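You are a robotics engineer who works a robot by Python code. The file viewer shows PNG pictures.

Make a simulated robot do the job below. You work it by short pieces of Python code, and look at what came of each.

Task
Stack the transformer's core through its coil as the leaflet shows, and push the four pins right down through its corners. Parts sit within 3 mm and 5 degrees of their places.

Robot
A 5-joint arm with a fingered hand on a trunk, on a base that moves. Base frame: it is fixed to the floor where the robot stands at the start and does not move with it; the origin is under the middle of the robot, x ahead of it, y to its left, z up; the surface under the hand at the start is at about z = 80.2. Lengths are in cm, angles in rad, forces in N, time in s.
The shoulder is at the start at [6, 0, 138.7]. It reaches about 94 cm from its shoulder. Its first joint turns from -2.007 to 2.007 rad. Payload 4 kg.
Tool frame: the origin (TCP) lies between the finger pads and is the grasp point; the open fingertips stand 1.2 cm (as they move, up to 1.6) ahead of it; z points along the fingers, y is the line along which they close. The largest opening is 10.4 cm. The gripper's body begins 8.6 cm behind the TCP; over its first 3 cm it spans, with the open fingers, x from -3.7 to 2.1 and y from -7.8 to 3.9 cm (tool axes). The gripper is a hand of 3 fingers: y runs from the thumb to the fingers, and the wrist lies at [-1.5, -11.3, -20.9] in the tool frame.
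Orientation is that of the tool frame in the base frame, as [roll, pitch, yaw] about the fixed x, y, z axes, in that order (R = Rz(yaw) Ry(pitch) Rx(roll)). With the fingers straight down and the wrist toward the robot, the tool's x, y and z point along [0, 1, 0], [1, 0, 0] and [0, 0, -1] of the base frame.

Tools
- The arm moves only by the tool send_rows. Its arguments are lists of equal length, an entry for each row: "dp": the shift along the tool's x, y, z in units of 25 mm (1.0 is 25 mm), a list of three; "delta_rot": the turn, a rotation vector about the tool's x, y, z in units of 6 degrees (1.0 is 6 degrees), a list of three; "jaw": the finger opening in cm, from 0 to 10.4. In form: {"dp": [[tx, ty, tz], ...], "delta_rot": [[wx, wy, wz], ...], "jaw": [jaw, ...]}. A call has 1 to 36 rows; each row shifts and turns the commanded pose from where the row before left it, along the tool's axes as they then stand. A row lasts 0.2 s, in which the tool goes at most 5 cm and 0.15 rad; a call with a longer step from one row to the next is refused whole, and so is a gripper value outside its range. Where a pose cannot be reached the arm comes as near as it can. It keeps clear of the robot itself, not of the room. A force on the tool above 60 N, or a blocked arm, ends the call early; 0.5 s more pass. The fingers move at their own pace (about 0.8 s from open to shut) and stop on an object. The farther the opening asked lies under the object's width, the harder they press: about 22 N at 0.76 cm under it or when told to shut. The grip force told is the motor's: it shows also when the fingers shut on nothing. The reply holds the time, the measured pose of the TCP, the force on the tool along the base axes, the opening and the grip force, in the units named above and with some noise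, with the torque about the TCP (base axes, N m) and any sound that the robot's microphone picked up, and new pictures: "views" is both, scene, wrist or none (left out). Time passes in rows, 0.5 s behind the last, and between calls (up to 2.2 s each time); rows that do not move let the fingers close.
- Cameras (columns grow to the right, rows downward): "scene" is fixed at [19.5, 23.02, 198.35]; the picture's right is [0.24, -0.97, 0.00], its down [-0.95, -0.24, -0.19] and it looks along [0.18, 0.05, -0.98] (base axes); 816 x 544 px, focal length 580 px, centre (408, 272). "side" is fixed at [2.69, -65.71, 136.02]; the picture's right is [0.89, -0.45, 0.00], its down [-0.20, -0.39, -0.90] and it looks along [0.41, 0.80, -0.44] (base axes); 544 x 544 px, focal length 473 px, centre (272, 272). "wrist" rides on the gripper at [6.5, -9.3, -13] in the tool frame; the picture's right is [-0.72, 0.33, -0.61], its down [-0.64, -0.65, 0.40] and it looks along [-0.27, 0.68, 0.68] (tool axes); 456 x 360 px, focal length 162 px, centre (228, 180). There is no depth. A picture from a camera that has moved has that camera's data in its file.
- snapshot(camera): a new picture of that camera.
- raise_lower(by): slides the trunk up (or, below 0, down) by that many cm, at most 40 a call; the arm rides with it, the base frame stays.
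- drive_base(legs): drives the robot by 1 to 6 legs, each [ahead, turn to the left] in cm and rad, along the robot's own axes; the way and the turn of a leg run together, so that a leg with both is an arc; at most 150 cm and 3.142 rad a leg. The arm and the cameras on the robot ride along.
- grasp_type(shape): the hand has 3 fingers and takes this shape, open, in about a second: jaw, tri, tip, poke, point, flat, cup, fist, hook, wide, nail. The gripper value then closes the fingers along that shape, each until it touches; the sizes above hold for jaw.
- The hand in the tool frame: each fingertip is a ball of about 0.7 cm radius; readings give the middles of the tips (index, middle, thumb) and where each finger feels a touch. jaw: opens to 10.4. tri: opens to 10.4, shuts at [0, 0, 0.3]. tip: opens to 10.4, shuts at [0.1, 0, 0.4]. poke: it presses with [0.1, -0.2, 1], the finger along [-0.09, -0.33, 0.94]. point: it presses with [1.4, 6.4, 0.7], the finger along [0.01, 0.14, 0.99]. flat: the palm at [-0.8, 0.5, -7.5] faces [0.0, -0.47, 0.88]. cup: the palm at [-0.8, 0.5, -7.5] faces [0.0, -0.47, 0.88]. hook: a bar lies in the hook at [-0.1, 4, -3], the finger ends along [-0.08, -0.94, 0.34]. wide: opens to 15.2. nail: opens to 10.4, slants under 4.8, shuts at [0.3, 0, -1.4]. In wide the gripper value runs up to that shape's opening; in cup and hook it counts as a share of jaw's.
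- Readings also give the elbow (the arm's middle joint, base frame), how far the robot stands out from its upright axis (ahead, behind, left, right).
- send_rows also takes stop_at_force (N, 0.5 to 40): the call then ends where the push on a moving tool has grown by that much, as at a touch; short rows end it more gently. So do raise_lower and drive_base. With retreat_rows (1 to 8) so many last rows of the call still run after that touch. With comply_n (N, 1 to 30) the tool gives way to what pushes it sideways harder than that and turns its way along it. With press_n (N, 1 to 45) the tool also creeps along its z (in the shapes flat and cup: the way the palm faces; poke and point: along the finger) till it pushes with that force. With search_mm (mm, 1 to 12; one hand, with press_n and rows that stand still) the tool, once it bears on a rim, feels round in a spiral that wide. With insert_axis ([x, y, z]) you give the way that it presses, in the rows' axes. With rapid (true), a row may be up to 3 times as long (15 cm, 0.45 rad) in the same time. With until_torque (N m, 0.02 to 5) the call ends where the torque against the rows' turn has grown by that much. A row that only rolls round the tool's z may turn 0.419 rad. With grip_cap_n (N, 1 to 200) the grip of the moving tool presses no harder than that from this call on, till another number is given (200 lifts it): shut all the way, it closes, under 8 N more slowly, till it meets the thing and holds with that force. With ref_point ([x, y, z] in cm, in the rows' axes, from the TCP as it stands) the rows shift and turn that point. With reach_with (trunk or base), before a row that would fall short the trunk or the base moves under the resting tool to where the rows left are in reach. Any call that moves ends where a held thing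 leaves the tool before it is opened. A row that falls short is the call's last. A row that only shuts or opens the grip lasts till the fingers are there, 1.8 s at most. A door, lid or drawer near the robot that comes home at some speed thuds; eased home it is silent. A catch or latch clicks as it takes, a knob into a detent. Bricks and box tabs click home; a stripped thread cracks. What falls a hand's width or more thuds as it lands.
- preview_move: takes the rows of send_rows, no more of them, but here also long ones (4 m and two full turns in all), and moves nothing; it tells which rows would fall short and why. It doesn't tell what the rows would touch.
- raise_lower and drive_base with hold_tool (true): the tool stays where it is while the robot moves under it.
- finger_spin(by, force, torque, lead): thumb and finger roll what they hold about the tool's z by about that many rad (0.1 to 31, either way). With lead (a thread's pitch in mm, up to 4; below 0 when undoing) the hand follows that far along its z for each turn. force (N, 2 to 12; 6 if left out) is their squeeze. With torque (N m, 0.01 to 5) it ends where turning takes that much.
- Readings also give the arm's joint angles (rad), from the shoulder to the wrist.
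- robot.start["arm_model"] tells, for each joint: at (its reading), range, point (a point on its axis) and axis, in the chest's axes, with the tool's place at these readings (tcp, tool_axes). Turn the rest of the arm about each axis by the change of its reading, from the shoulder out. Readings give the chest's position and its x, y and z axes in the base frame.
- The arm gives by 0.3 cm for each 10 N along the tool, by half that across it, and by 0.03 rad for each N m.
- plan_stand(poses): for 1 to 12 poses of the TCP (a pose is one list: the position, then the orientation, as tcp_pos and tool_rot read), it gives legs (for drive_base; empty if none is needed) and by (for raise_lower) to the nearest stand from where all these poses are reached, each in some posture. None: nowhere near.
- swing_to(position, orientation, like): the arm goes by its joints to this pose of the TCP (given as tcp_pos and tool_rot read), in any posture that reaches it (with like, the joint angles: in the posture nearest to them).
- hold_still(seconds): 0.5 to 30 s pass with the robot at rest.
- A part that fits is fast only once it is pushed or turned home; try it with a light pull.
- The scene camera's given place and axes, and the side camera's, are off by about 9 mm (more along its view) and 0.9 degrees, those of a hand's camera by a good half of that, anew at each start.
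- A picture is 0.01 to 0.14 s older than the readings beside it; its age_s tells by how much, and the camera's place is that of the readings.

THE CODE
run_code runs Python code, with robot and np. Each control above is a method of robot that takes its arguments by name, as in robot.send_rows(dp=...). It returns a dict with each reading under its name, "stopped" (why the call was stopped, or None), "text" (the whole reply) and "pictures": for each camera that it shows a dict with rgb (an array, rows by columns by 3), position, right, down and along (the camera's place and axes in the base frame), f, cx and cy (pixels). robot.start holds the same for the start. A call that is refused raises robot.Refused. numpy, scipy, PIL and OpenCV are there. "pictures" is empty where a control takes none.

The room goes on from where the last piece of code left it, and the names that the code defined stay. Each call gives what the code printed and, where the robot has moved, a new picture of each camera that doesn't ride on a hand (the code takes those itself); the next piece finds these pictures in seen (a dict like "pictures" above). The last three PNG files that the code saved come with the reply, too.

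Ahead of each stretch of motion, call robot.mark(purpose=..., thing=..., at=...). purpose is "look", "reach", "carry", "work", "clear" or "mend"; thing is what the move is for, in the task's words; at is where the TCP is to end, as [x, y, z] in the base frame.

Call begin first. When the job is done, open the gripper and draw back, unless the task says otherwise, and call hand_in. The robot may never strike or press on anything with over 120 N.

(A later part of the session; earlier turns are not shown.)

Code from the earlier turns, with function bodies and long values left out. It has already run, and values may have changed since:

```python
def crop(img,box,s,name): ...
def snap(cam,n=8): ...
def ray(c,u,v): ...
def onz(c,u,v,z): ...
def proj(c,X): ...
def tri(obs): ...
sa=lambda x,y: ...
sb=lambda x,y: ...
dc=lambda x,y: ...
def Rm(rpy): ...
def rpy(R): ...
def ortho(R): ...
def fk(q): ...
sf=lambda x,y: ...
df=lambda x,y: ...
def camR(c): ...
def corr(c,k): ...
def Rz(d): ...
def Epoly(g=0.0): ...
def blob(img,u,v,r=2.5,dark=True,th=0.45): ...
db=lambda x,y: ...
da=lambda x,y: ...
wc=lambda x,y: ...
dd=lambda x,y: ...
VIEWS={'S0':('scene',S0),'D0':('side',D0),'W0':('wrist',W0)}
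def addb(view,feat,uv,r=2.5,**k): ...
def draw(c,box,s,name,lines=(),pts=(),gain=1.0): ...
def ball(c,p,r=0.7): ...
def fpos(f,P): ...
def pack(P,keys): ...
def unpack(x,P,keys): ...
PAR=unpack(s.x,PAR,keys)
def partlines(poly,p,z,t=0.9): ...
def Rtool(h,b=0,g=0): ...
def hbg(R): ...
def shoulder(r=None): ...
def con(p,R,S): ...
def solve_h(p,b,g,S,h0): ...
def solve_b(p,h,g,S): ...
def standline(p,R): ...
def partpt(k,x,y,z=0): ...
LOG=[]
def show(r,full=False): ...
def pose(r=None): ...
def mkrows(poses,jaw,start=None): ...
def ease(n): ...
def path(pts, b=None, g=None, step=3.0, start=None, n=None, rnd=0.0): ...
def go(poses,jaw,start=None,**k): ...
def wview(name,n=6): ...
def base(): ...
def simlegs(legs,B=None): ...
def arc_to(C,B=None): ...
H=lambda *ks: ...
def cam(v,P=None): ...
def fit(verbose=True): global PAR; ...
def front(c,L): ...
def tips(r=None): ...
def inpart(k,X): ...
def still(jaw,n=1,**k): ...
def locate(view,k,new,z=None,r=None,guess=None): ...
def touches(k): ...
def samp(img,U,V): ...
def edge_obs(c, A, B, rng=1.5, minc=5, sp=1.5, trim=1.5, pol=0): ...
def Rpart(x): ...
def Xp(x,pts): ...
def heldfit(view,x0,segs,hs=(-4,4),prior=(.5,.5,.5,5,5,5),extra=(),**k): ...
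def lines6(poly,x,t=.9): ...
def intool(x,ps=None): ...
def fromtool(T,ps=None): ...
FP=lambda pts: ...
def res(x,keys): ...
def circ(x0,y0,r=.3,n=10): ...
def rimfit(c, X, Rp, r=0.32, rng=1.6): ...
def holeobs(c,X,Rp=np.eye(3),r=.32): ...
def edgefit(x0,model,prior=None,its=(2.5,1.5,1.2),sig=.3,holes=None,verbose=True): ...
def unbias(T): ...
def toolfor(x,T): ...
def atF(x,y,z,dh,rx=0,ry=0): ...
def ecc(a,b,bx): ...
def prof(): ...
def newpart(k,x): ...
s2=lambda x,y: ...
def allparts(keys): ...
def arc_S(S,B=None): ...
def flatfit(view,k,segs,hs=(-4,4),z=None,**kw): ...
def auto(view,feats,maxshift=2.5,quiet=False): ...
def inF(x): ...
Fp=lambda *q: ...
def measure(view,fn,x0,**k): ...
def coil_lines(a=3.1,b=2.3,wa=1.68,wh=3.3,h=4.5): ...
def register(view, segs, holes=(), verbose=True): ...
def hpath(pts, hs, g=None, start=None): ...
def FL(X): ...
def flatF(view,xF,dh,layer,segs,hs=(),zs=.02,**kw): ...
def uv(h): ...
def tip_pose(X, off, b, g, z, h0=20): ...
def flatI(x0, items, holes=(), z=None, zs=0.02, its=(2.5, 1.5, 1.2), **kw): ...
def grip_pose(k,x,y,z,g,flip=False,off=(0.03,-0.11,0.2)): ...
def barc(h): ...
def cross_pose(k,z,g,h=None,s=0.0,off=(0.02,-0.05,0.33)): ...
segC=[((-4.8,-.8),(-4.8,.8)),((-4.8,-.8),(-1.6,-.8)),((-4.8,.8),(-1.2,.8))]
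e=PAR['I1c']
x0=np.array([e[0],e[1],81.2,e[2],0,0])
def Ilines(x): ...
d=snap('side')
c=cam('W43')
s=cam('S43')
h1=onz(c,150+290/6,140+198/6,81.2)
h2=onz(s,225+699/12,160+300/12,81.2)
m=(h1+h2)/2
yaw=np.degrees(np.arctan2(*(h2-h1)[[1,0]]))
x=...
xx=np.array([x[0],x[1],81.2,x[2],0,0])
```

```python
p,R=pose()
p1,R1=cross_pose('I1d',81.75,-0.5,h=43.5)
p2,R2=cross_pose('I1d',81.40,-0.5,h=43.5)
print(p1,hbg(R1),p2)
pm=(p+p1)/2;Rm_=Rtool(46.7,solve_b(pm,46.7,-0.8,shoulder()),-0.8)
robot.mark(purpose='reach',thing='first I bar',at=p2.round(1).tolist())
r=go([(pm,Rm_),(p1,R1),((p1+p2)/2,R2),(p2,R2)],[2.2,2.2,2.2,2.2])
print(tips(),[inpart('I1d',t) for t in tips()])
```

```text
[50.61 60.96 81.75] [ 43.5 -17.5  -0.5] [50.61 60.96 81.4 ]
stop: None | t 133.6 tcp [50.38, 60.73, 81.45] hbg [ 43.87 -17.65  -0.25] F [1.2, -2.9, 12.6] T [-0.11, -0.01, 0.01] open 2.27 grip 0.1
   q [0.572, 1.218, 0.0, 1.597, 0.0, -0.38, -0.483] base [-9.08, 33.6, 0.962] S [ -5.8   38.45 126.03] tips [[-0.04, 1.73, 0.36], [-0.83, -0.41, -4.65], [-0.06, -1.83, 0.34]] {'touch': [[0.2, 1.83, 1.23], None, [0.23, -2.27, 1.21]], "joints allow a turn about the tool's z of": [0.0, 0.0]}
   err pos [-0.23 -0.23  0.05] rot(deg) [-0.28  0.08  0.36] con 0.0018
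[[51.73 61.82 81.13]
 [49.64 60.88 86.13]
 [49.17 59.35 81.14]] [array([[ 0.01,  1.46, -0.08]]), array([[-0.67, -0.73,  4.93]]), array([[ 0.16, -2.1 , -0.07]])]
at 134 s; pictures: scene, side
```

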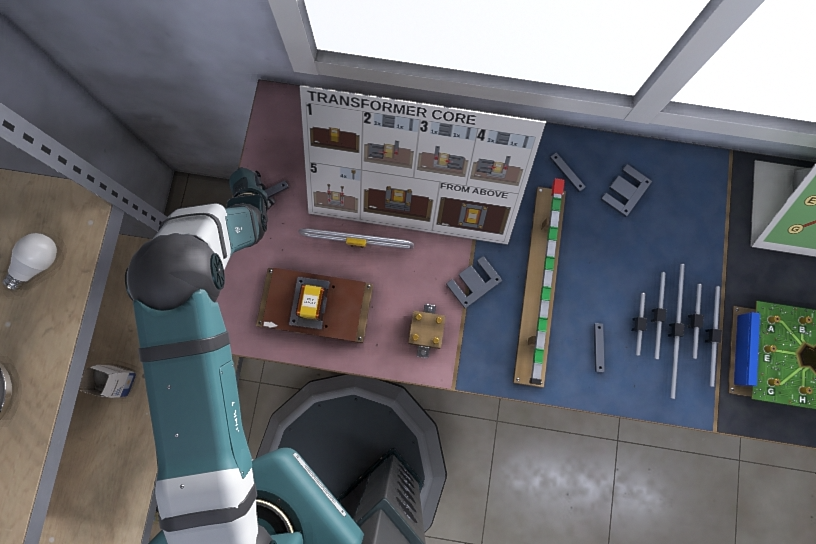

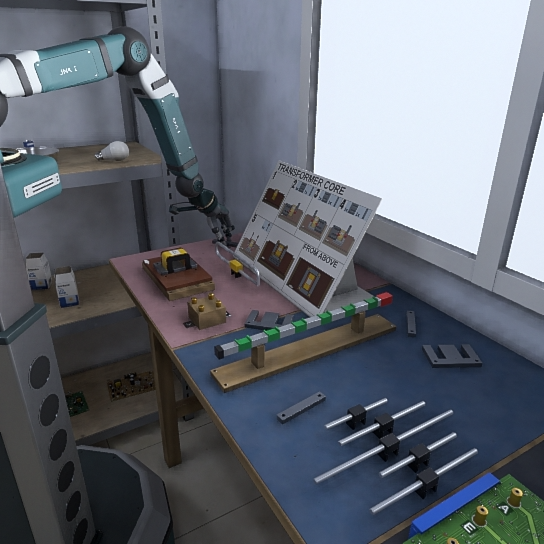

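```python
p,R=pose()
q=p+np.array([0,0,0.3])+0.2*R[:,1]
r=go([(q,R)]*2,[2.2,0.0],grip_cap_n=7)
print(r['text'])
print(tips(),[inpart('I1d',t) for t in tips()])
c=wview('W44');c=cam('W44')
draw(c,(150,140,290,260),6,'/tmp/a.png',lines=Ilines(xx),pts=list(tips()),gain=1.5)
```

```text
stop: None | t 134.4 tcp [50.56, 61.05, 81.39] hbg [ 43.91 -17.53  -0.03] F [0.3, -1.8, 4.8] T [0.0, 0.01, -0.04] open 2.1 grip 6.6
   q [0.571, 1.218, 0.0, 1.595, 0.0, -0.375, -0.482] base [-9.08, 33.61, 0.962] S [ -5.71  38.52 125.88] tips [[0.11, 1.37, 0.3], [-0.78, -0.32, -5.06], [-0.1, -1.42, 0.23]] {'touch': [[0.13, 1.19, 0.73], None, [0.06, -1.29, 0.78]], "joints allow a turn about the tool's z of": [0.0, 0.0]}
   err pos [ 0.04  0.18 -0.36] rot(deg) [-0.07  0.24  0.05] con 0.0003
time: 134.4
tcp_pos: [50.56, 61.05, 81.39]
tool_rot: [3.141, 0.306, 2.337]
wrist_force: [0.3, -1.8, 4.8]
wrist_torque: [0.0, 0.01, -0.04]
opening: 2.1
grasp_force: 6.6
shape: tip
fingertips: [[0.11, 1.37, 0.3], [-0.78, -0.32, -5.06], [-0.1, -1.42, 0.23]]
touch: [[0.13, 1.19, 0.73], -, [0.06, -1.29, 0.78]]
joint angles: [0.571, 1.218, 0.0, 1.595, 0.0, -0.375, -0.482]
elbow: [25.47, 51.22, 134.39]
joints allow a turn about the tool's z of: [0.0, 0.0]
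trunk travel left (down, up): [-77.2, 21.8]
robot x, y, heading: [-9.08, 33.61, 0.962]
stands out: [61.4, 28.6, 32.6, 35.0]
chest position: [-9.17, 33.63, 125.88]
chest axes: [[0.5766, 0.817, 0.0005], [-0.817, 0.5766, -0.0001], [-0.0003, -0.0004, 1.0]]
[[51.54 62.01 81.07]
 [49.79 61.39 86.45]
 [49.65 59.95 81.2 ]] [array([[-0.26,  1.44, -0.13]]), array([[-0.96, -0.29,  5.25]]), array([[ 0.03, -1.35, -0.  ]])]
at 134 s; pictures: scene, side, a.png
```

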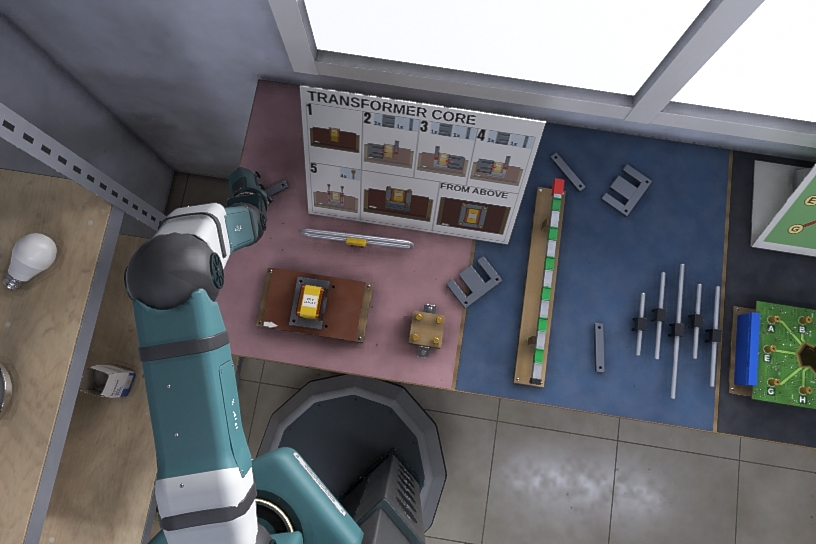

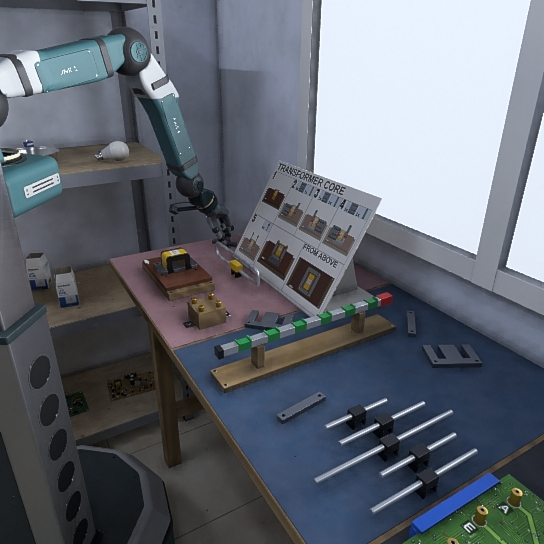

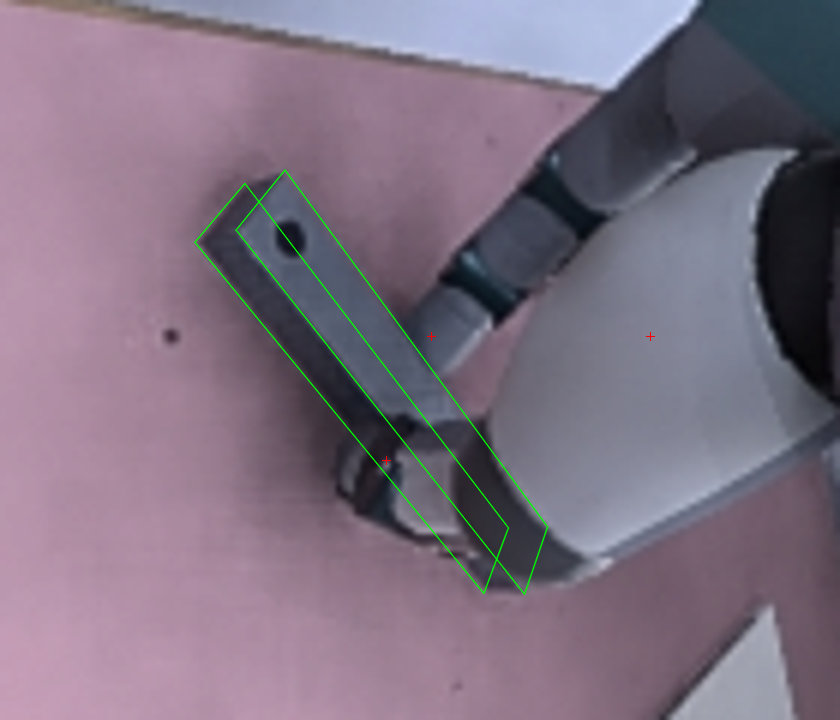

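```python
p,R=pose()
robot.mark(purpose='carry',thing='first I bar',at=[p[0],p[1],83.2])
r=go([(p+[0,0,dz],R) for dz in (0.2,0.5,0.9,1.4,1.8,2.0)],0.0)
print(r['text'])
c=wview('W45');c=cam('W45')
T=intool(xx,VIEWS['W44'][1]['pose']);x1=fromtool(T)
x1=heldfit('W45',x1,segC,hs=(-4,))
draw(c,(150,140,290,260),6,'/tmp/a.png',lines=Ilines(x1),pts=list(tips()),gain=1.5)
```

```text
stop: stopped in row 6: the held thing left the tool; the commanded pose is now the measured one | t 136.1 tcp [50.48, 61.19, 82.69] hbg [ 43.87 -17.42   0.09] F [0.2, 0.5, -0.6] T [0.01, 0.01, -0.02] open 0.54 grip 0.1
   q [0.569, 1.183, 0.0, 1.62, 0.0, -0.365, -0.482] base [-9.08, 33.61, 0.962] S [ -5.67  38.56 125.89] tips [[0.1, 1.1, 0.37], [-0.74, -0.38, -4.74], [0.01, -0.92, 0.29]] {"joints allow a turn about the tool's z of": [0.0, 0.0], 'stopped in row 6': 'the held thing left the tool; the commanded pose is now the measured one'}
   err pos [-0.08  0.14 -0.7 ] rot(deg) [-0.    0.17 -0.04] con -0.001
time: 136.1
tcp_pos: [50.48, 61.19, 82.69]
tool_rot: [-3.14, 0.304, 2.337]
wrist_force: [0.2, 0.5, -0.6]
wrist_torque: [0.01, 0.01, -0.02]
opening: 0.54
grasp_force: 0.1
shape: tip
fingertips: [[0.1, 1.1, 0.37], [-0.74, -0.38, -4.74], [0.01, -0.92, 0.29]]
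joint angles: [0.569, 1.183, 0.0, 1.62, 0.0, -0.365, -0.482]
elbow: [24.82, 51.02, 135.45]
joints allow a turn about the tool's z of: [0.0, 0.0]
trunk travel left (down, up): [-77.2, 21.8]
robot x, y, heading: [-9.08, 33.61, 0.962]
stands out: [61.4, 28.6, 32.6, 35.0]
chest position: [-9.13, 33.67, 125.89]
chest axes: [[0.5767, 0.8169, 0.0], [-0.8169, 0.5767, 0.0001], [0.0001, 0.0, 1.0]]
stopped in row 6: the held thing left the tool; the commanded pose is now the measured one
fit [50.443, 61.006, 82.586, -44.561, -26.674, 0.719] +- [0.31 0.15 0.35 3.23 1.36 3.84]
 seg res [0.1, -0.08, 0.0] [array([-0.06,  1.47])]
at 136 s; pictures: scene, side, a.png
```

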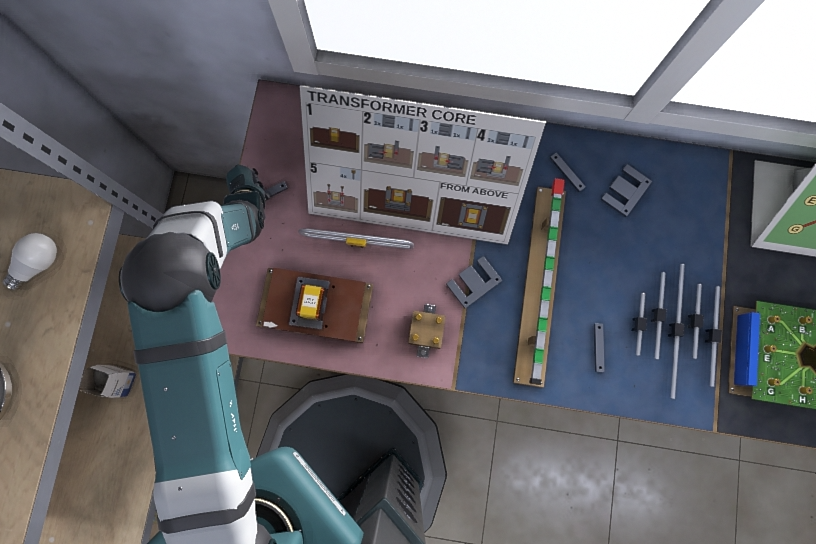

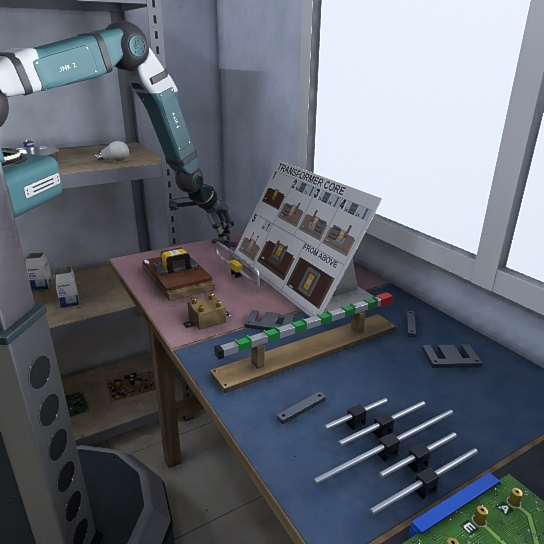

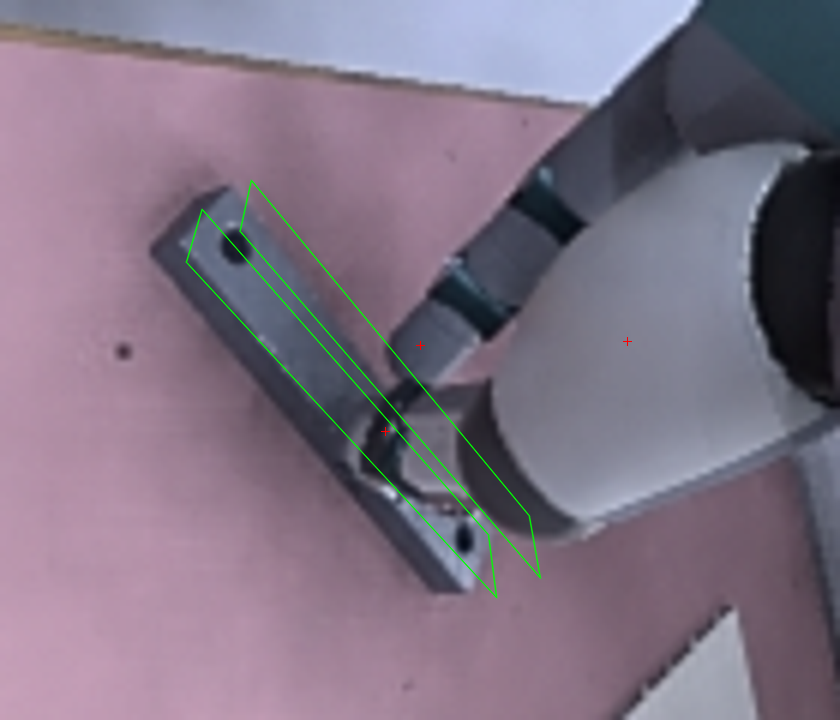

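```python
for i,l in enumerate(LOG):
    print(i,l['time'],l.get('shape'),l['tcp_pos'],hbg(Rm(l['tool_rot'])).round(0),'F',l['wrist_force'][2],'o',l['opening'],'g',l['grasp_force'],l['fingertips'][0],l['fingertips'][2],l.get('touch'),(l['stopped'] or '')[:50])
print(list(VIEWS.keys()))
```

```text
5.  -1.] F 4.2 o 9.41 g 9.1 [0.65, 5.37, 0.43] [0.08, -5.44, 0.31] [[0.63, 4.79, 0.28], [-1.32, 5.23, 0.77], [0.07, -4.81, 0.08]] 
14 39.3 wide [48.43, -12.91, 81.72] [-42.   4.  -1.] F -3.5 o 9.4 g 9.4 [0.64, 5.39, 0.48] [0.08, -5.44, 0.31] [[0.57, 4.78, 0.49], [-1.03, 4.81, 0.41], [0.12, -4.79, 0.07]] 
15 41.2 wide [48.39, -13.07, 84.45] [-42.   4.  -1.] F -0.9 o 7.45 g 0.1 [0.66, 4.88, 0.4] [0.05, -4.37, 0.32] None stopped in row 8: the held thing left the tool; th
16 44.1 wide [50.26, -14.75, 82.57] [-43.   6.  -0.] F -0.2 o 6.67 g 0.0 [0.65, 3.96, 0.4] [0.01, -4.05, 0.28] None 
17 45.8 wide [50.11, -14.91, 81.6] [-43.   5.  -1.] F 0.7 o 6.84 g 0.1 [0.65, 3.96, 0.4] [0.05, -4.25, 0.19] [None, [-1.43, 4.1, 1.21], [0.09, -3.51, 0.28]] stopped in row 6: the force on the tool changed by
18 46.7 wide [49.89, -14.74, 81.52] [-43.   5.  -2.] F 4.1 o 6.71 g 0.0 [0.65, 3.96, 0.4] [-0.05, -4.13, 0.3] [None, None, [-0.47, -4.33, 1.02]] 
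19 48.2 wide [49.86, -14.73, 81.52] [-43.   5.  -2.] F 4.9 o 5.69 g 16.3 [0.69, 3.26, 0.46] [-0.11, -4.07, 0.25] [[0.56, 2.92, 0.38], [-1.07, 2.88, 0.37], [-0.14, -3.66, 0.49]] 
20 50.3 wide [49.97, -14.77, 82.54] [-43.   5.  -2.] F -4.0 o 5.72 g 15.6 [0.58, 3.4, 0.41] [0.03, -3.89, 0.34] [[0.7, 3.04, 0.47], [-1.14, 2.96, 0.44], [-0.02, -3.4, 0.35]] 
21 52.0 wide [49.41, -14.4, 84.87] [-43.   6.  -2.] F -3.7 o 5.72 g 16.1 [0.58, 3.4, 0.41] [0.03, -3.89, 0.34] [[0.57, 3.05, 0.42], [-1.08, 2.89, 0.36], [0.03, -3.42, 0.34]] 
22 56.1 wide [37.11, 17.92, 91.24] [-21.   5.  -2.] F 0.1 o 2.01 g 0.0 [0.64, 1.6, 0.33] [-0.03, -1.71, 0.29] None stopped in row 19: the held thing left the tool; t
23 57.6 nail [36.94, 18.0, 91.31] [-20.   5.  -2.] F -0.6 o 9.44 g 0.1 [0.12, 5.51, 0.38] [0.05, -5.73, 0.16] None 
24 58.9 nail [36.94, 18.0, 91.31] [-20.   5.  -2.] F 0.6 o 4.6 g 0.0 [0.08, 2.93, -1.38] [0.09, -3.11, -1.4] None 
25 60.2 nail [36.94, 18.0, 91.31] [-20.   5.  -2.] F 0.1 o 3.2 g 0.0 [0.19, 2.36, -1.38] [0.09, -2.44, -1.56] None 
26 61.6 nail [36.94, 18.0, 91.31] [-20.   5.  -2.] F -0.1 o 1.59 g 0.0 [0.29, 1.55, -1.23] [0.23, -1.68, -1.46] None 
27 62.5 tip [36.94, 18.0, 91.31] [-20.   5.  -2.] F 0.2 o 9.29 g 0.1 [0.02, 5.7, 0.1] [0.11, -5.84, 0.24] None 
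28 64.2 tip [39.06, 14.48, 91.33] [-37.   5.  -2.] F -1.0 o 10.38 g 0.1 [-0.02, 5.83, 0.26] [-0.04, -6.03, 0.2] None 
29 66.0 tip [36.87, 10.37, 82.89] [-44.   6.  -0.] F -0.1 o 3.37 g 0.1 [0.05, 2.34, 0.35] [-0.06, -2.46, 0.35] None 
30 67.9 tip [36.59, 10.4, 81.5] [-44.   6.  -0.] F 3.5 o 3.47 g 0.0 [-0.01, 2.28, 0.33] [-0.08, -2.39, 0.34] [[0.03, 3.16, 0.23], None, [0.01, -2.97, 0.18]] 
31 68.8 tip [36.49, 10.42, 81.38] [-44.   6.  -0.] F 1.5 o 2.96 g 7.6 [0.12, 1.98, 0.4] [0.04, -2.12, 0.29] [[0.13, 1.61, 0.33], None, [-0.03, -1.71, 0.41]] 
32 69.7 tip [36.51, 10.41, 81.36] [-44.   6.  -0.] F 6.5 o 3.18 g 8.1 [0.02, 2.14, 0.45] [-0.02, -2.33, 0.21] [[-0.04, 1.61, 0.48], None, [-0.3, -2.07, 0.72]] 
33 70.8 tip [36.47, 10.41, 81.37] [-44.   6.  -0.] F 6.0 o 2.71 g 14.2 [0.13, 1.88, 0.47] [0.1, -2.21, 0.27] [[0.11, 1.57, 0.46], None, [-0.08, -1.86, 0.46]] 
34 73.0 tip [36.5, 10.52, 82.94] [-44.   6.  -0.] F -3.1 o 2.74 g 13.1 [0.07, 2.04, 0.38] [-0.01, -2.17, 0.26] [[0.11, 1.51, 0.4], None, [-0.04, -1.67, 0.23]] 
35 77.1 tip [35.42, 24.91, 87.95] [-29.   6.  -0.] F -4.0 o 2.73 g 12.5 [0.0, 1.96, 0.35] [-0.01, -2.17, 0.26] [[0.0, 1.52, 0.49], None, [-0.07, -1.8, 0.31]] 
36 80.4 tip [31.78, 38.54, 89.77] [-11.   6.  -0.] F -3.4 o 2.73 g 12.5 [0.0, 1.96, 0.35] [-0.1, -2.24, 0.33] [[0.0, 1.49, 0.37], None, [-0.03, -1.68, 0.24]] 
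37 84.6 tip [29.92, 51.29, 85.4] [ 7.  7. -1.] F -4.2 o 2.73 g 12.5 [0.0, 1.96, 0.35] [-0.1, -2.24, 0.33] [[0.01, 1.52, 0.35], None, [-0.13, -1.67, 0.33]] 
38 86.7 tip [30.02, 50.77, 84.46] [ 3.  9. -1.] F -1.6 o 2.6 g 10.9 [0.0, 1.96, 0.35] [-0.05, -2.2, 0.35] [[0.1, 1.61, 0.44], None, [0.03, -1.67, 0.22]] stopped in row 8: the force on the tool changed by
39 88.6 tip [30.07, 49.38, 84.61] [ 3.  8. -1.] F -3.2 o 2.6 g 9.1 [0.0, 1.96, 0.35] [-0.05, -2.2, 0.35] [[0.03, 1.58, 0.36], [-1.79, 2.46, -3.42], [-0.04, -1.67, 0.36]] 
40 90.8 tip [29.84, 51.87, 86.68] [ 7.  8. -1.] F 0.0 o 3.51 g 0.0 [0.02, 2.41, 0.36] [-0.02, -2.51, 0.34] None 
41 91.7 jaw [29.83, 51.9, 86.67] [ 7.  8. -1.] F 0.0 o 9.93 g 0.1 [0.53, 5.66, 0.34] [0.02, -5.89, 0.25] None 
42 93.2 jaw [29.67, 53.94, 84.53] [11.  7. -1.] F 2.2 o 6.57 g 0.1 [0.6, 3.89, 0.39] [-0.09, -3.96, 0.29] [None, [-1.48, 3.9, 1.18], [-0.59, -4.2, 1.03]] 
43 95.5 jaw [29.93, 50.3, 84.52] [11.  3. -1.] F 3.4 o 6.0 g 1.2 [0.65, 3.83, 0.44] [0.11, -3.51, 0.37] [None, [-1.58, 3.81, 0.56], [-0.4, -3.8, 1.0]] 
44 97.0 jaw [29.96, 50.09, 84.44] [12.  2. -1.] F -0.2 o 6.46 g 1.3 [0.65, 3.83, 0.44] [0.07, -3.75, 0.43] [None, [-1.73, 3.86, 0.35], [-0.6, -3.89, 0.35]] 
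45 97.9 jaw [29.96, 49.79, 84.5] [12.  2. -1.] F -0.1 o 6.31 g 0.7 [0.67, 3.91, 0.46] [0.06, -3.97, 0.26] [None, [-1.7, 4.07, 0.33], [-0.73, -4.1, 0.21]] 
46 100.0 jaw [41.99, 60.5, 88.34] [26. -2. -1.] F 0.1 o 6.45 g 0.1 [0.58, 3.97, 0.35] [0.01, -3.98, 0.31] None 
47 100.9 tip [41.99, 60.5, 88.32] [26. -2. -1.] F -0.1 o 9.12 g 0.1 [-0.01, 5.75, 0.22] [0.01, -5.9, 0.2] None 
48 105.7 tip [51.52, 65.02, 81.69] [26. -2. -1.] F -0.5 o 6.67 g 0.1 [0.13, 4.04, 0.43] [0.1, -4.06, 0.32] None 
49 108.8 tip [49.9, 59.32, 81.61] [21. -1. -1.] F 0.4 o 6.67 g 0.0 [0.13, 4.04, 0.43] [0.1, -4.06, 0.32] [None, None, [-0.68, -4.22, 0.39]] 
50 110.5 tip [49.7, 59.57, 81.58] [21. -1. -1.] F 0.2 o 10.39 g 0.0 [0.07, 5.72, 0.18] [0.02, -5.96, 0.2] None 
51 112.1 tip [49.73, 56.7, 82.01] [ 9.  6. -0.] F -0.2 o 10.39 g 0.0 [0.07, 5.72, 0.18] [0.02, -5.96, 0.2] None 
52 113.8 tip [49.61, 56.52, 81.01] [ 9.  6. -0.] F 3.7 o 10.38 g 0.0 [0.07, 5.72, 0.18] [0.05, -6.01, 0.03] [[-0.1, 5.83, 0.86], None, [-0.09, -6.01, 0.83]] 
53 114.9 tip [49.57, 56.52, 81.01] [ 9.  6. -0.] F 4.3 o 9.02 g 3.5 [0.0, 5.28, 0.33] [0.0, -5.6, 0.18] [[0.03, 4.97, 0.42], None, [-0.09, -5.39, 0.53]] 
54 117.6 tip [49.53, 56.59, 82.54] [ 9.  6. -0.] F -1.0 o 9.43 g 10.1 [0.11, 3.27, 0.83] [0.02, -4.05, 0.58] None stopped in row 10: the held thing left the tool; t
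55 120.1 tip [48.7, 56.3, 83.31] [ 43. -21.  -0.] F -0.4 o 6.41 g 0.0 [0.02, 4.03, 0.29] [-0.03, -4.08, 0.31] None 
56 124.5 tip [49.24, 64.96, 81.82] [ 51. -21.  -1.] F 0.3 o 6.53 g 0.2 [0.02, 4.03, 0.29] [-0.03, -4.08, 0.31] [None, None, [0.13, -3.46, 0.58]] 
57 126.4 tip [50.3, 60.56, 81.88] [ 50. -24.  -1.] F 0.2 o 2.49 g 0.1 [0.12, 1.53, 0.24] [-0.01, -1.83, 0.23] None 
58 128.1 tip [50.47, 60.56, 81.46] [ 50. -24.  -1.] F 0.7 o 2.57 g 0.0 [0.06, 1.99, 0.42] [0.0, -2.0, 0.29] [None, None, [0.35, -2.36, 1.13]] stopped in row 5: the force on the tool changed by
59 129.5 tip [50.5, 60.59, 81.4] [ 50. -24.  -1.] F 1.2 o 1.52 g 22.0 [0.22, 1.03, 0.3] [-0.32, -1.38, 0.13] [[0.1, 0.77, 0.22], None, [-0.17, -0.77, 0.15]] 
60 130.4 tip [50.76, 60.62, 81.83] [ 50. -24.  -1.] F 10.2 o 1.93 g 21.7 [1.23, 1.0, 0.3] [0.13, -1.22, 0.15] [[1.29, 0.68, 0.66], None, [0.37, -0.8, 0.19]] 
61 132.2 tip [50.8, 60.59, 81.82] [ 50. -24.  -1.] F -0.5 o 1.44 g 0.1 [-0.03, 1.42, 0.42] [0.02, -1.69, 0.34] None 
62 133.6 tip [50.38, 60.73, 81.45] [ 44. -18.  -0.] F 12.6 o 2.27 g 0.1 [-0.04, 1.73, 0.36] [-0.06, -1.83, 0.34] [[0.2, 1.83, 1.23], None, [0.23, -2.27, 1.21]] 
63 134.4 tip [50.56, 61.05, 81.39] [ 44. -18.  -0.] F 4.8 o 2.1 g 6.6 [0.11, 1.37, 0.3] [-0.1, -1.42, 0.23] [[0.13, 1.19, 0.73], None, [0.06, -1.29, 0.78]] 
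64 136.1 tip [50.48, 61.19, 82.69] [ 44. -17.   0.] F -0.6 o 0.54 g 0.1 [0.1, 1.1, 0.37] [0.01, -0.92, 0.29] None stopped in row 6: the held thing left the tool; th
['S0', 'D0', 'W0', 'W1', 'W2', 'S1', 'W3', 'W4', 'W5', 'D1', 'W6', 'W7', 'W8', 'W9', 'W10', 'W11', 'W12', 'D2', 'W13', 'W14', 'W15', 'W16', 'W17', 'W18', 'S2', 'Wx', 'W19', 'W20', 'W21', 'W22', 'W23', 'W24', 'W25', 'W26', 'W27', 'W28', 'W29', 'W30', 'W31', 'W32', 'W33', 'W34', 'S3', 'W35', 'S4', 'W36', 'W37', 'W38', 'W39', 'W40', 'W41', 'W42', 'S42', 'D42', 'W43', 'S43', 'D43', 'W44', 'W45']
at 136 s; pictures: none, as the robot has not moved
```

```python
s=snap('scene');VIEWS['S45']=('scene',s)
x=flatI(PAR['I1d'],[('W45',a,b) for a,b in segC]+[('W45',(2.5,-.8),(4.6,-.8)),('S45',(1.5,.8),(4.8,.8)),('S45',(2,-.8),(4.8,-.8))],holes=[('W45',-4),('W45',4),('S45',4)])
PAR['I1e']=np.array(x);xx=np.array([x[0],x[1],81.2,x[2],0,0])
p,R=pose();hh=x[2]+90+1.5
p1,R1=cross_pose('I1e',82.5,0,h=hh);p2,R2=cross_pose('I1e',81.3,0,h=hh)
print(p,p1,p2,hbg(R2))
robot.mark(purpose='mend',thing='first I bar',at=p2.round(1).tolist())
r=go([(p1,R1),(p1-[0,0,.2],R1),(p1-[0,0,.6],R1),(p1-[0,0,.85],R1),(p1-[0,0,1.05],R1),(p2,R2)],2.3,grip_cap_n=200,stop_at_force=2.5)
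print(tips(),[inpart('I1e',t) for t in tips()])
```

```text
fit [50.537, 60.938, -49.008, 0.073] +- [0.03 0.01 0.18 0.04]
 seg res [-0.01, -0.02, -0.1, 0.17, -0.31, -0.1] [array([-0.14,  0.17]), array([-0.01,  0.06]), array([-0.2 , -0.05])]
[50.48 61.19 82.69] [50.52 61.03 82.5 ] [50.52 61.03 81.3 ] [ 42.49 -16.37  -0.  ]
stop: stopped in row 6: the force on the tool changed by as much as was asked; the commanded pose now lies on the row's line, as far along as the tool got | t 138.0 tcp [50.49, 60.9, 81.51] hbg [ 42.63 -16.5    0.03] F [0.5, -0.1, 1.1] T [-0.02, 0.0, -0.01] open 2.3 grip 0.0
   q [0.572, 1.213, 0.0, 1.593, 0.0, -0.361, -0.457] base [-9.08, 33.61, 0.962] S [ -5.68  38.56 125.88] tips [[0.07, 1.77, 0.37], [-0.85, -0.37, -4.68], [0.02, -1.95, 0.37]] {'touch': [[0.34, 1.98, 1.21], None, [0.42, -2.29, 1.22]], "joints allow a turn about the tool's z of": [0.0, 0.0], 'stopped in row 6': "the force on the tool changed by as much as was asked; the commanded pose now lies on the row's line, as far along as the tool got"}
   err pos [-0.03 -0.13  0.21] rot(deg) [-0.12 -0.06  0.14] con 0.001
[[51.82 62.07 81.13]
 [49.87 61.03 86.24]
 [49.11 59.52 81.15]] [array([[-0.01,  1.71, -0.07]]), array([[-0.51, -0.44,  5.04]]), array([[ 0.14, -2.01, -0.05]])]
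at 138 s; pictures: scene, side
```

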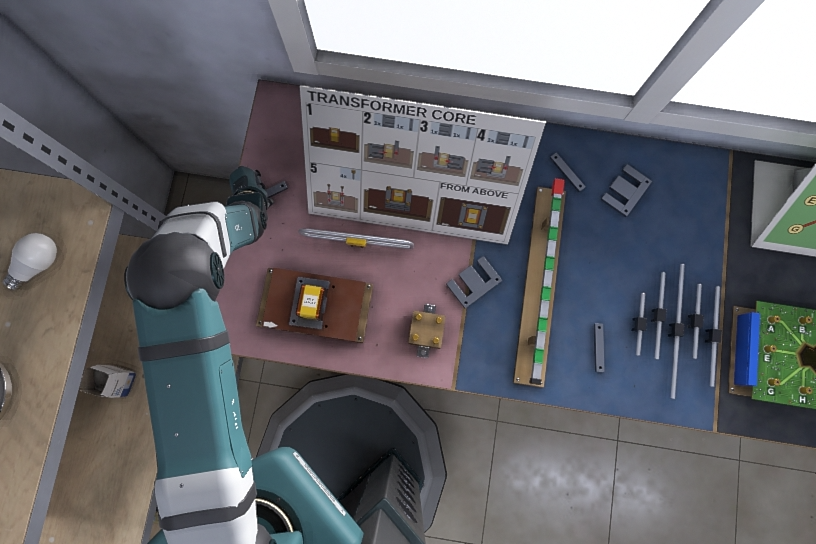

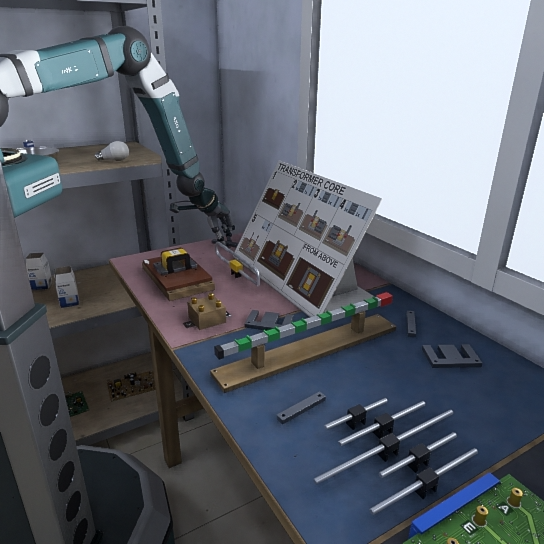

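```python
p,R=pose()
q=p+np.array([0,0,-0.1])+0.1*R[:,1]
r=go([(q,R)]*3,[1.6,1.15,1.15])
print(tips(),[inpart('I1e',t) for t in tips()],touches('I1e'))
c=wview('W46');c=cam('W46')
draw(c,(150,140,290,260),6,'/tmp/a.png',lines=Ilines(xx),pts=list(tips()),gain=1.5)
```

```text
stop: None | t 139.0 tcp [50.49, 60.87, 81.43] hbg [ 42.63 -16.5    0.03] F [0.3, -0.6, 1.3] T [-0.02, -0.02, -0.02] open 1.95 grip 10.0
   q [0.572, 1.216, 0.0, 1.592, 0.0, -0.361, -0.457] base [-9.08, 33.61, 0.962] S [ -5.68  38.55 125.89] tips [[0.15, 1.31, 0.35], [-0.75, -0.3, -5.25], [0.02, -1.31, 0.22]] {'mean force': [-0.17, -0.27, 0.98], 'touch': [[0.11, 0.91, 0.37], None, [0.0, -0.78, 0.29]], "joints allow a turn about the tool's z of": [0.0, 0.0]}
   err pos [-0.07 -0.1   0.02] rot(deg) [0. 0. 0.] con 0.0012
[[51.42 61.79 81.05]
 [49.75 61.24 86.68]
 [49.56 59.95 81.21]] [array([[-0.06,  1.23, -0.15]]), array([[-0.74, -0.4 ,  5.47]]), array([[ 0.1 , -1.39,  0.01]])] [array([-0.01,  0.83, -0.16]), None, array([ 0.13, -0.86, -0.05])]
at 139 s; pictures: scene, side, a.png
```

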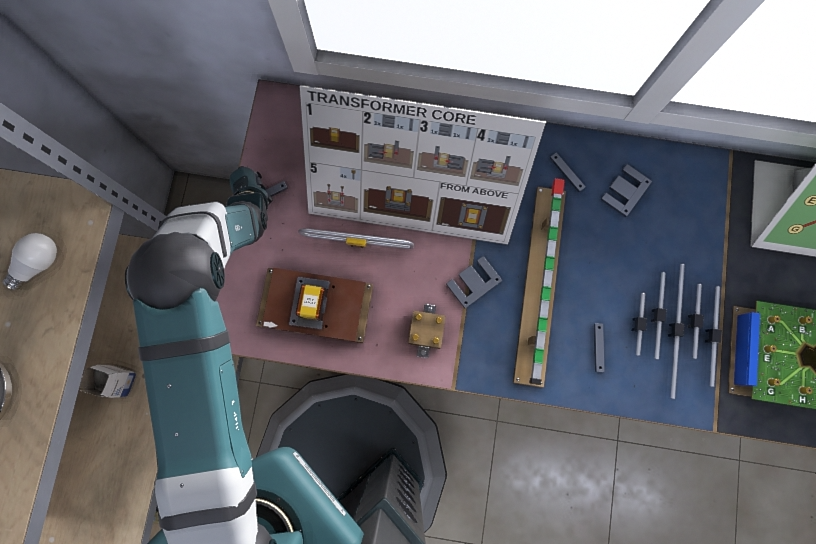

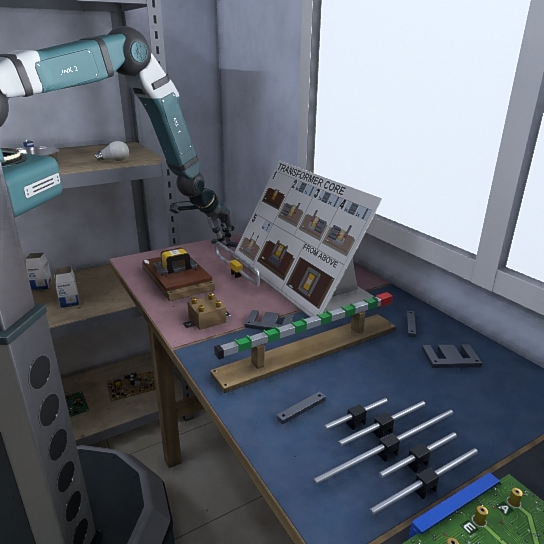

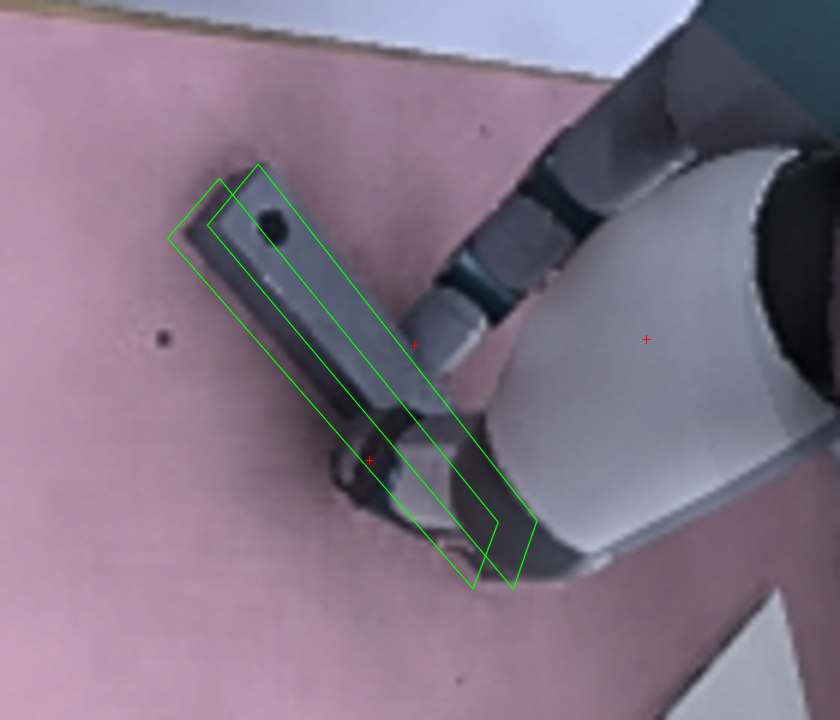

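```python
p,R=pose()
robot.mark(purpose='carry',thing='first I bar',at=[p[0],p[1],83.2])
r=go([(p+[0,0,dz],R) for dz in (0.1,0.3,0.6,1.0,1.4,1.7,1.8,1.8,1.8)],1.15)
c=wview('W47');c=cam('W47')
T=intool(xx,VIEWS['W46'][1]['pose']);x1=fromtool(T)
x1=heldfit('W47',x1,segC,hs=(-4,))
draw(c,(150,140,290,260),6,'/tmp/a.png',lines=Ilines(x1),pts=list(tips()),gain=1.5)
```

```text
stop: None | t 141.3 tcp [50.55, 60.98, 83.32] hbg [ 42.63 -16.5    0.03] F [-0.2, -0.2, -1.0] T [0.02, 0.02, 0.01] open 1.62 grip 14.1
   q [0.572, 1.169, 0.0, 1.625, 0.0, -0.349, -0.457] base [-9.08, 33.61, 0.962] S [ -5.66  38.56 125.89] tips [[0.15, 1.31, 0.35], [-0.82, -0.19, -5.9], [0.01, -1.24, 0.2]] {'mean force': [-0.17, 0.14, -0.68], 'touch': [[0.17, 0.88, 0.26], None, [-0.02, -0.76, 0.18]], "joints allow a turn about the tool's z of": [0.0, 0.0]}
   err pos [0.06 0.11 0.09] rot(deg) [0. 0. 0.] con 0.0002
fit [50.669, 61.075, 82.876, -47.501, 0.282, -0.151] +- [0.25 0.1  0.29 1.72 1.91 2.23]
 seg res [-0.02, -0.0, -0.03] [array([-0.03,  0.23])]
at 141 s; pictures: scene, side, a.png
```

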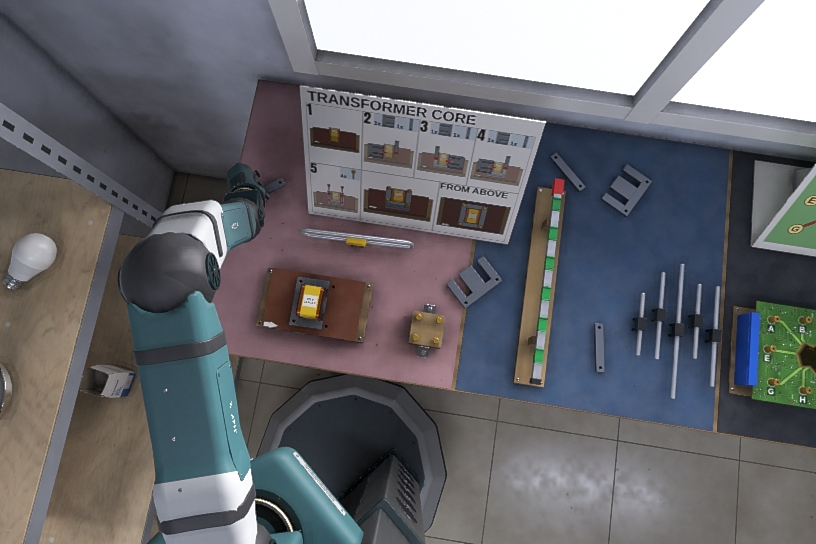

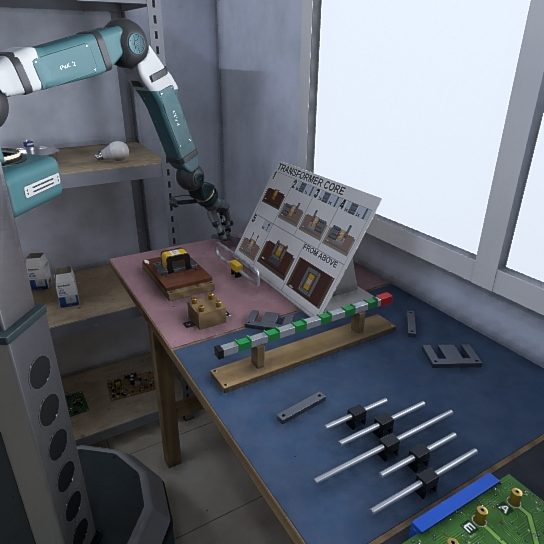

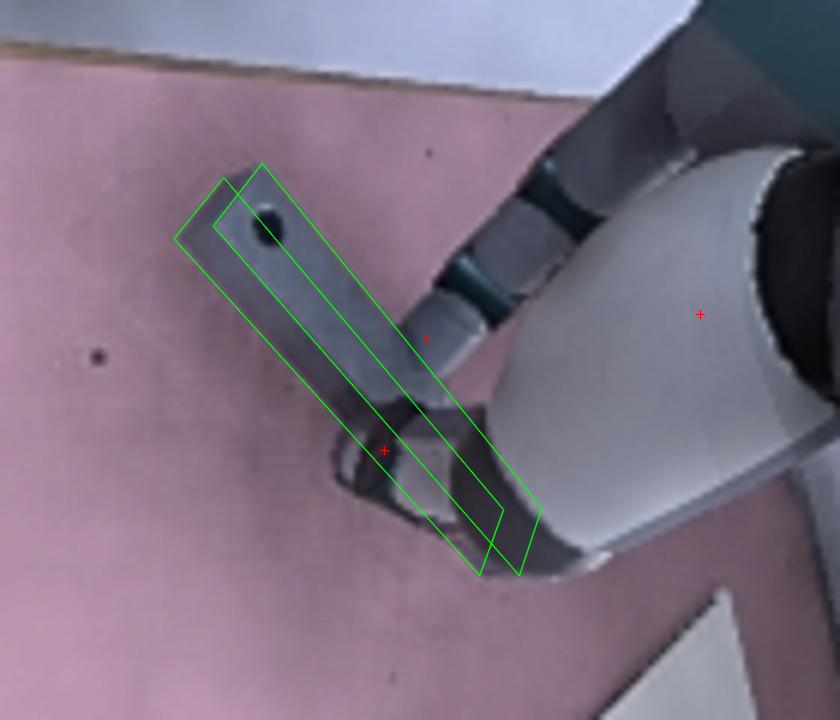

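```python
TI=intool(x1);print(TI)
for i,l in enumerate(LOG[:13]):
    print(i,l['time'],l['tcp_pos'],hbg(Rm(l['tool_rot'])).round(1),l['robot x, y, heading'],l['joint angles'],(l['stopped'] or '')[:150])
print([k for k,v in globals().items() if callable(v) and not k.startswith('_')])
```

```text
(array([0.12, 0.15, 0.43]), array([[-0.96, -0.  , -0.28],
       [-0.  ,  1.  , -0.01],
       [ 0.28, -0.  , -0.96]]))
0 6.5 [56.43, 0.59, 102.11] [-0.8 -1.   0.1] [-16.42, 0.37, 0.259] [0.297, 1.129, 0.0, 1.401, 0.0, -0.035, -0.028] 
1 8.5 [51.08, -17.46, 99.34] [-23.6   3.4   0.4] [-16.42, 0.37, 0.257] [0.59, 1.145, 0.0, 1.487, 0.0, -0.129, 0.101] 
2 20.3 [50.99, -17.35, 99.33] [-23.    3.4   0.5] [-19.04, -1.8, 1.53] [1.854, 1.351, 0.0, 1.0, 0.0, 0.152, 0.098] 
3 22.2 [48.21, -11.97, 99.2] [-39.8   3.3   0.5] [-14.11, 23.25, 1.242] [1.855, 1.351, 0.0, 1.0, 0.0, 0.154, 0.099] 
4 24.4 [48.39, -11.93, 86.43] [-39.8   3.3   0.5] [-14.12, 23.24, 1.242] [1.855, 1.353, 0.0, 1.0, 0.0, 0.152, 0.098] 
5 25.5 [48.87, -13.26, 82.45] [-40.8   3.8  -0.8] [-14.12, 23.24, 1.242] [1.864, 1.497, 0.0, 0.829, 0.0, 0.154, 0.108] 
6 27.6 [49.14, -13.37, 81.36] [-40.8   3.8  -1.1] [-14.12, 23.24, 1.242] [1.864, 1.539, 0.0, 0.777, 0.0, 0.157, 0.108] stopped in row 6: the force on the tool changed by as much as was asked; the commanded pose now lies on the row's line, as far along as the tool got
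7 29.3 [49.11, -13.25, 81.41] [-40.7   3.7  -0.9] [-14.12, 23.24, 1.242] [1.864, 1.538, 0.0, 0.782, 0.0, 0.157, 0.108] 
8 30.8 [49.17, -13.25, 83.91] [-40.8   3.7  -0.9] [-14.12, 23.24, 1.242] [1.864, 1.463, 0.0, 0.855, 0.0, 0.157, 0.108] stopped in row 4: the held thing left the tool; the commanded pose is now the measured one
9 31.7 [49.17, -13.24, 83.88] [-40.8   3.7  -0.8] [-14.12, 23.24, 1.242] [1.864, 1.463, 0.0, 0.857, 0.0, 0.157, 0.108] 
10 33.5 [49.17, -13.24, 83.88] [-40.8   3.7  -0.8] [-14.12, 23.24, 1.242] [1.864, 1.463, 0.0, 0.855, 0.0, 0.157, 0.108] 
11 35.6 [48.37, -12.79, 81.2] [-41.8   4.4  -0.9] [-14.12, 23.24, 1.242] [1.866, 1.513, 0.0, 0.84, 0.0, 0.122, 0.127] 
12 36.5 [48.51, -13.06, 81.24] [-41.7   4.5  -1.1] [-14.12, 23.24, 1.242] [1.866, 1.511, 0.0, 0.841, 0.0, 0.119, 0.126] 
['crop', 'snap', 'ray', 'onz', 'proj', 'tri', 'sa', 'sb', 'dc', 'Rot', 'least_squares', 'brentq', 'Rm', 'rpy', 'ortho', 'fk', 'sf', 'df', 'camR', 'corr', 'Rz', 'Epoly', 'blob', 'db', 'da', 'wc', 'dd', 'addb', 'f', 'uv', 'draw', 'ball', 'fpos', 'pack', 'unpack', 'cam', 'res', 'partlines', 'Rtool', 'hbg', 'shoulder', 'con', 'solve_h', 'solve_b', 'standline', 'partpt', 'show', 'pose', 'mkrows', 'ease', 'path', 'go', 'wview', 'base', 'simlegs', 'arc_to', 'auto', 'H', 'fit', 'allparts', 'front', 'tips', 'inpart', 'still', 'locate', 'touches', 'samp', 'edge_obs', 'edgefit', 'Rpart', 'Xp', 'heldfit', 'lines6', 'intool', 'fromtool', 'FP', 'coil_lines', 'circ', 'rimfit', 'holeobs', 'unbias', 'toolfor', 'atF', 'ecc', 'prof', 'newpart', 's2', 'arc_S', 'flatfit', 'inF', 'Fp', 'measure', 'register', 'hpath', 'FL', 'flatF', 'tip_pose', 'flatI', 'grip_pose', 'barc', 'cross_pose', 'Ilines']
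at 141 s; pictures: none, as the robot has not moved
```

```python
s=snap('scene');VIEWS['S47']=('scene',s);d=snap('side');VIEWS['D47']=('side',d)
B=base();Rb=Rz(B[2])
def bx(x0,x1,y,z): return np.array([[x0,-y,z],[x1,-y,z],[x1,y,z],[x0,y,z],[x0,-y,z]])@Rb.T+[B[0],B[1],0]
L=[bx(-20,0,10,80),bx(-20,0,10,35),bx(-20,12,14,114)]
draw(cam('S47'),(200,360,480,544),4,'/tmp/a.png',lines=L,gain=1.6)
draw(cam('D47'),(0,100,240,544),2.4,'/tmp/b.png',lines=L+[np.array([[x,76+(x-0)*.087,z] for x in (-30,45)]) for z in (0,15,60,105)],gain=1.6)
draw(cam('S47'),(0,100,300,544),2.4,'/tmp/c.png',lines=[np.array([[x,76+(x-0)*.087,z] for x in (-30,45)]) for z in (0,15,60,105)],gain=1.6)
```

```text
at 141 s; pictures: a.png, b.png, c.png
```

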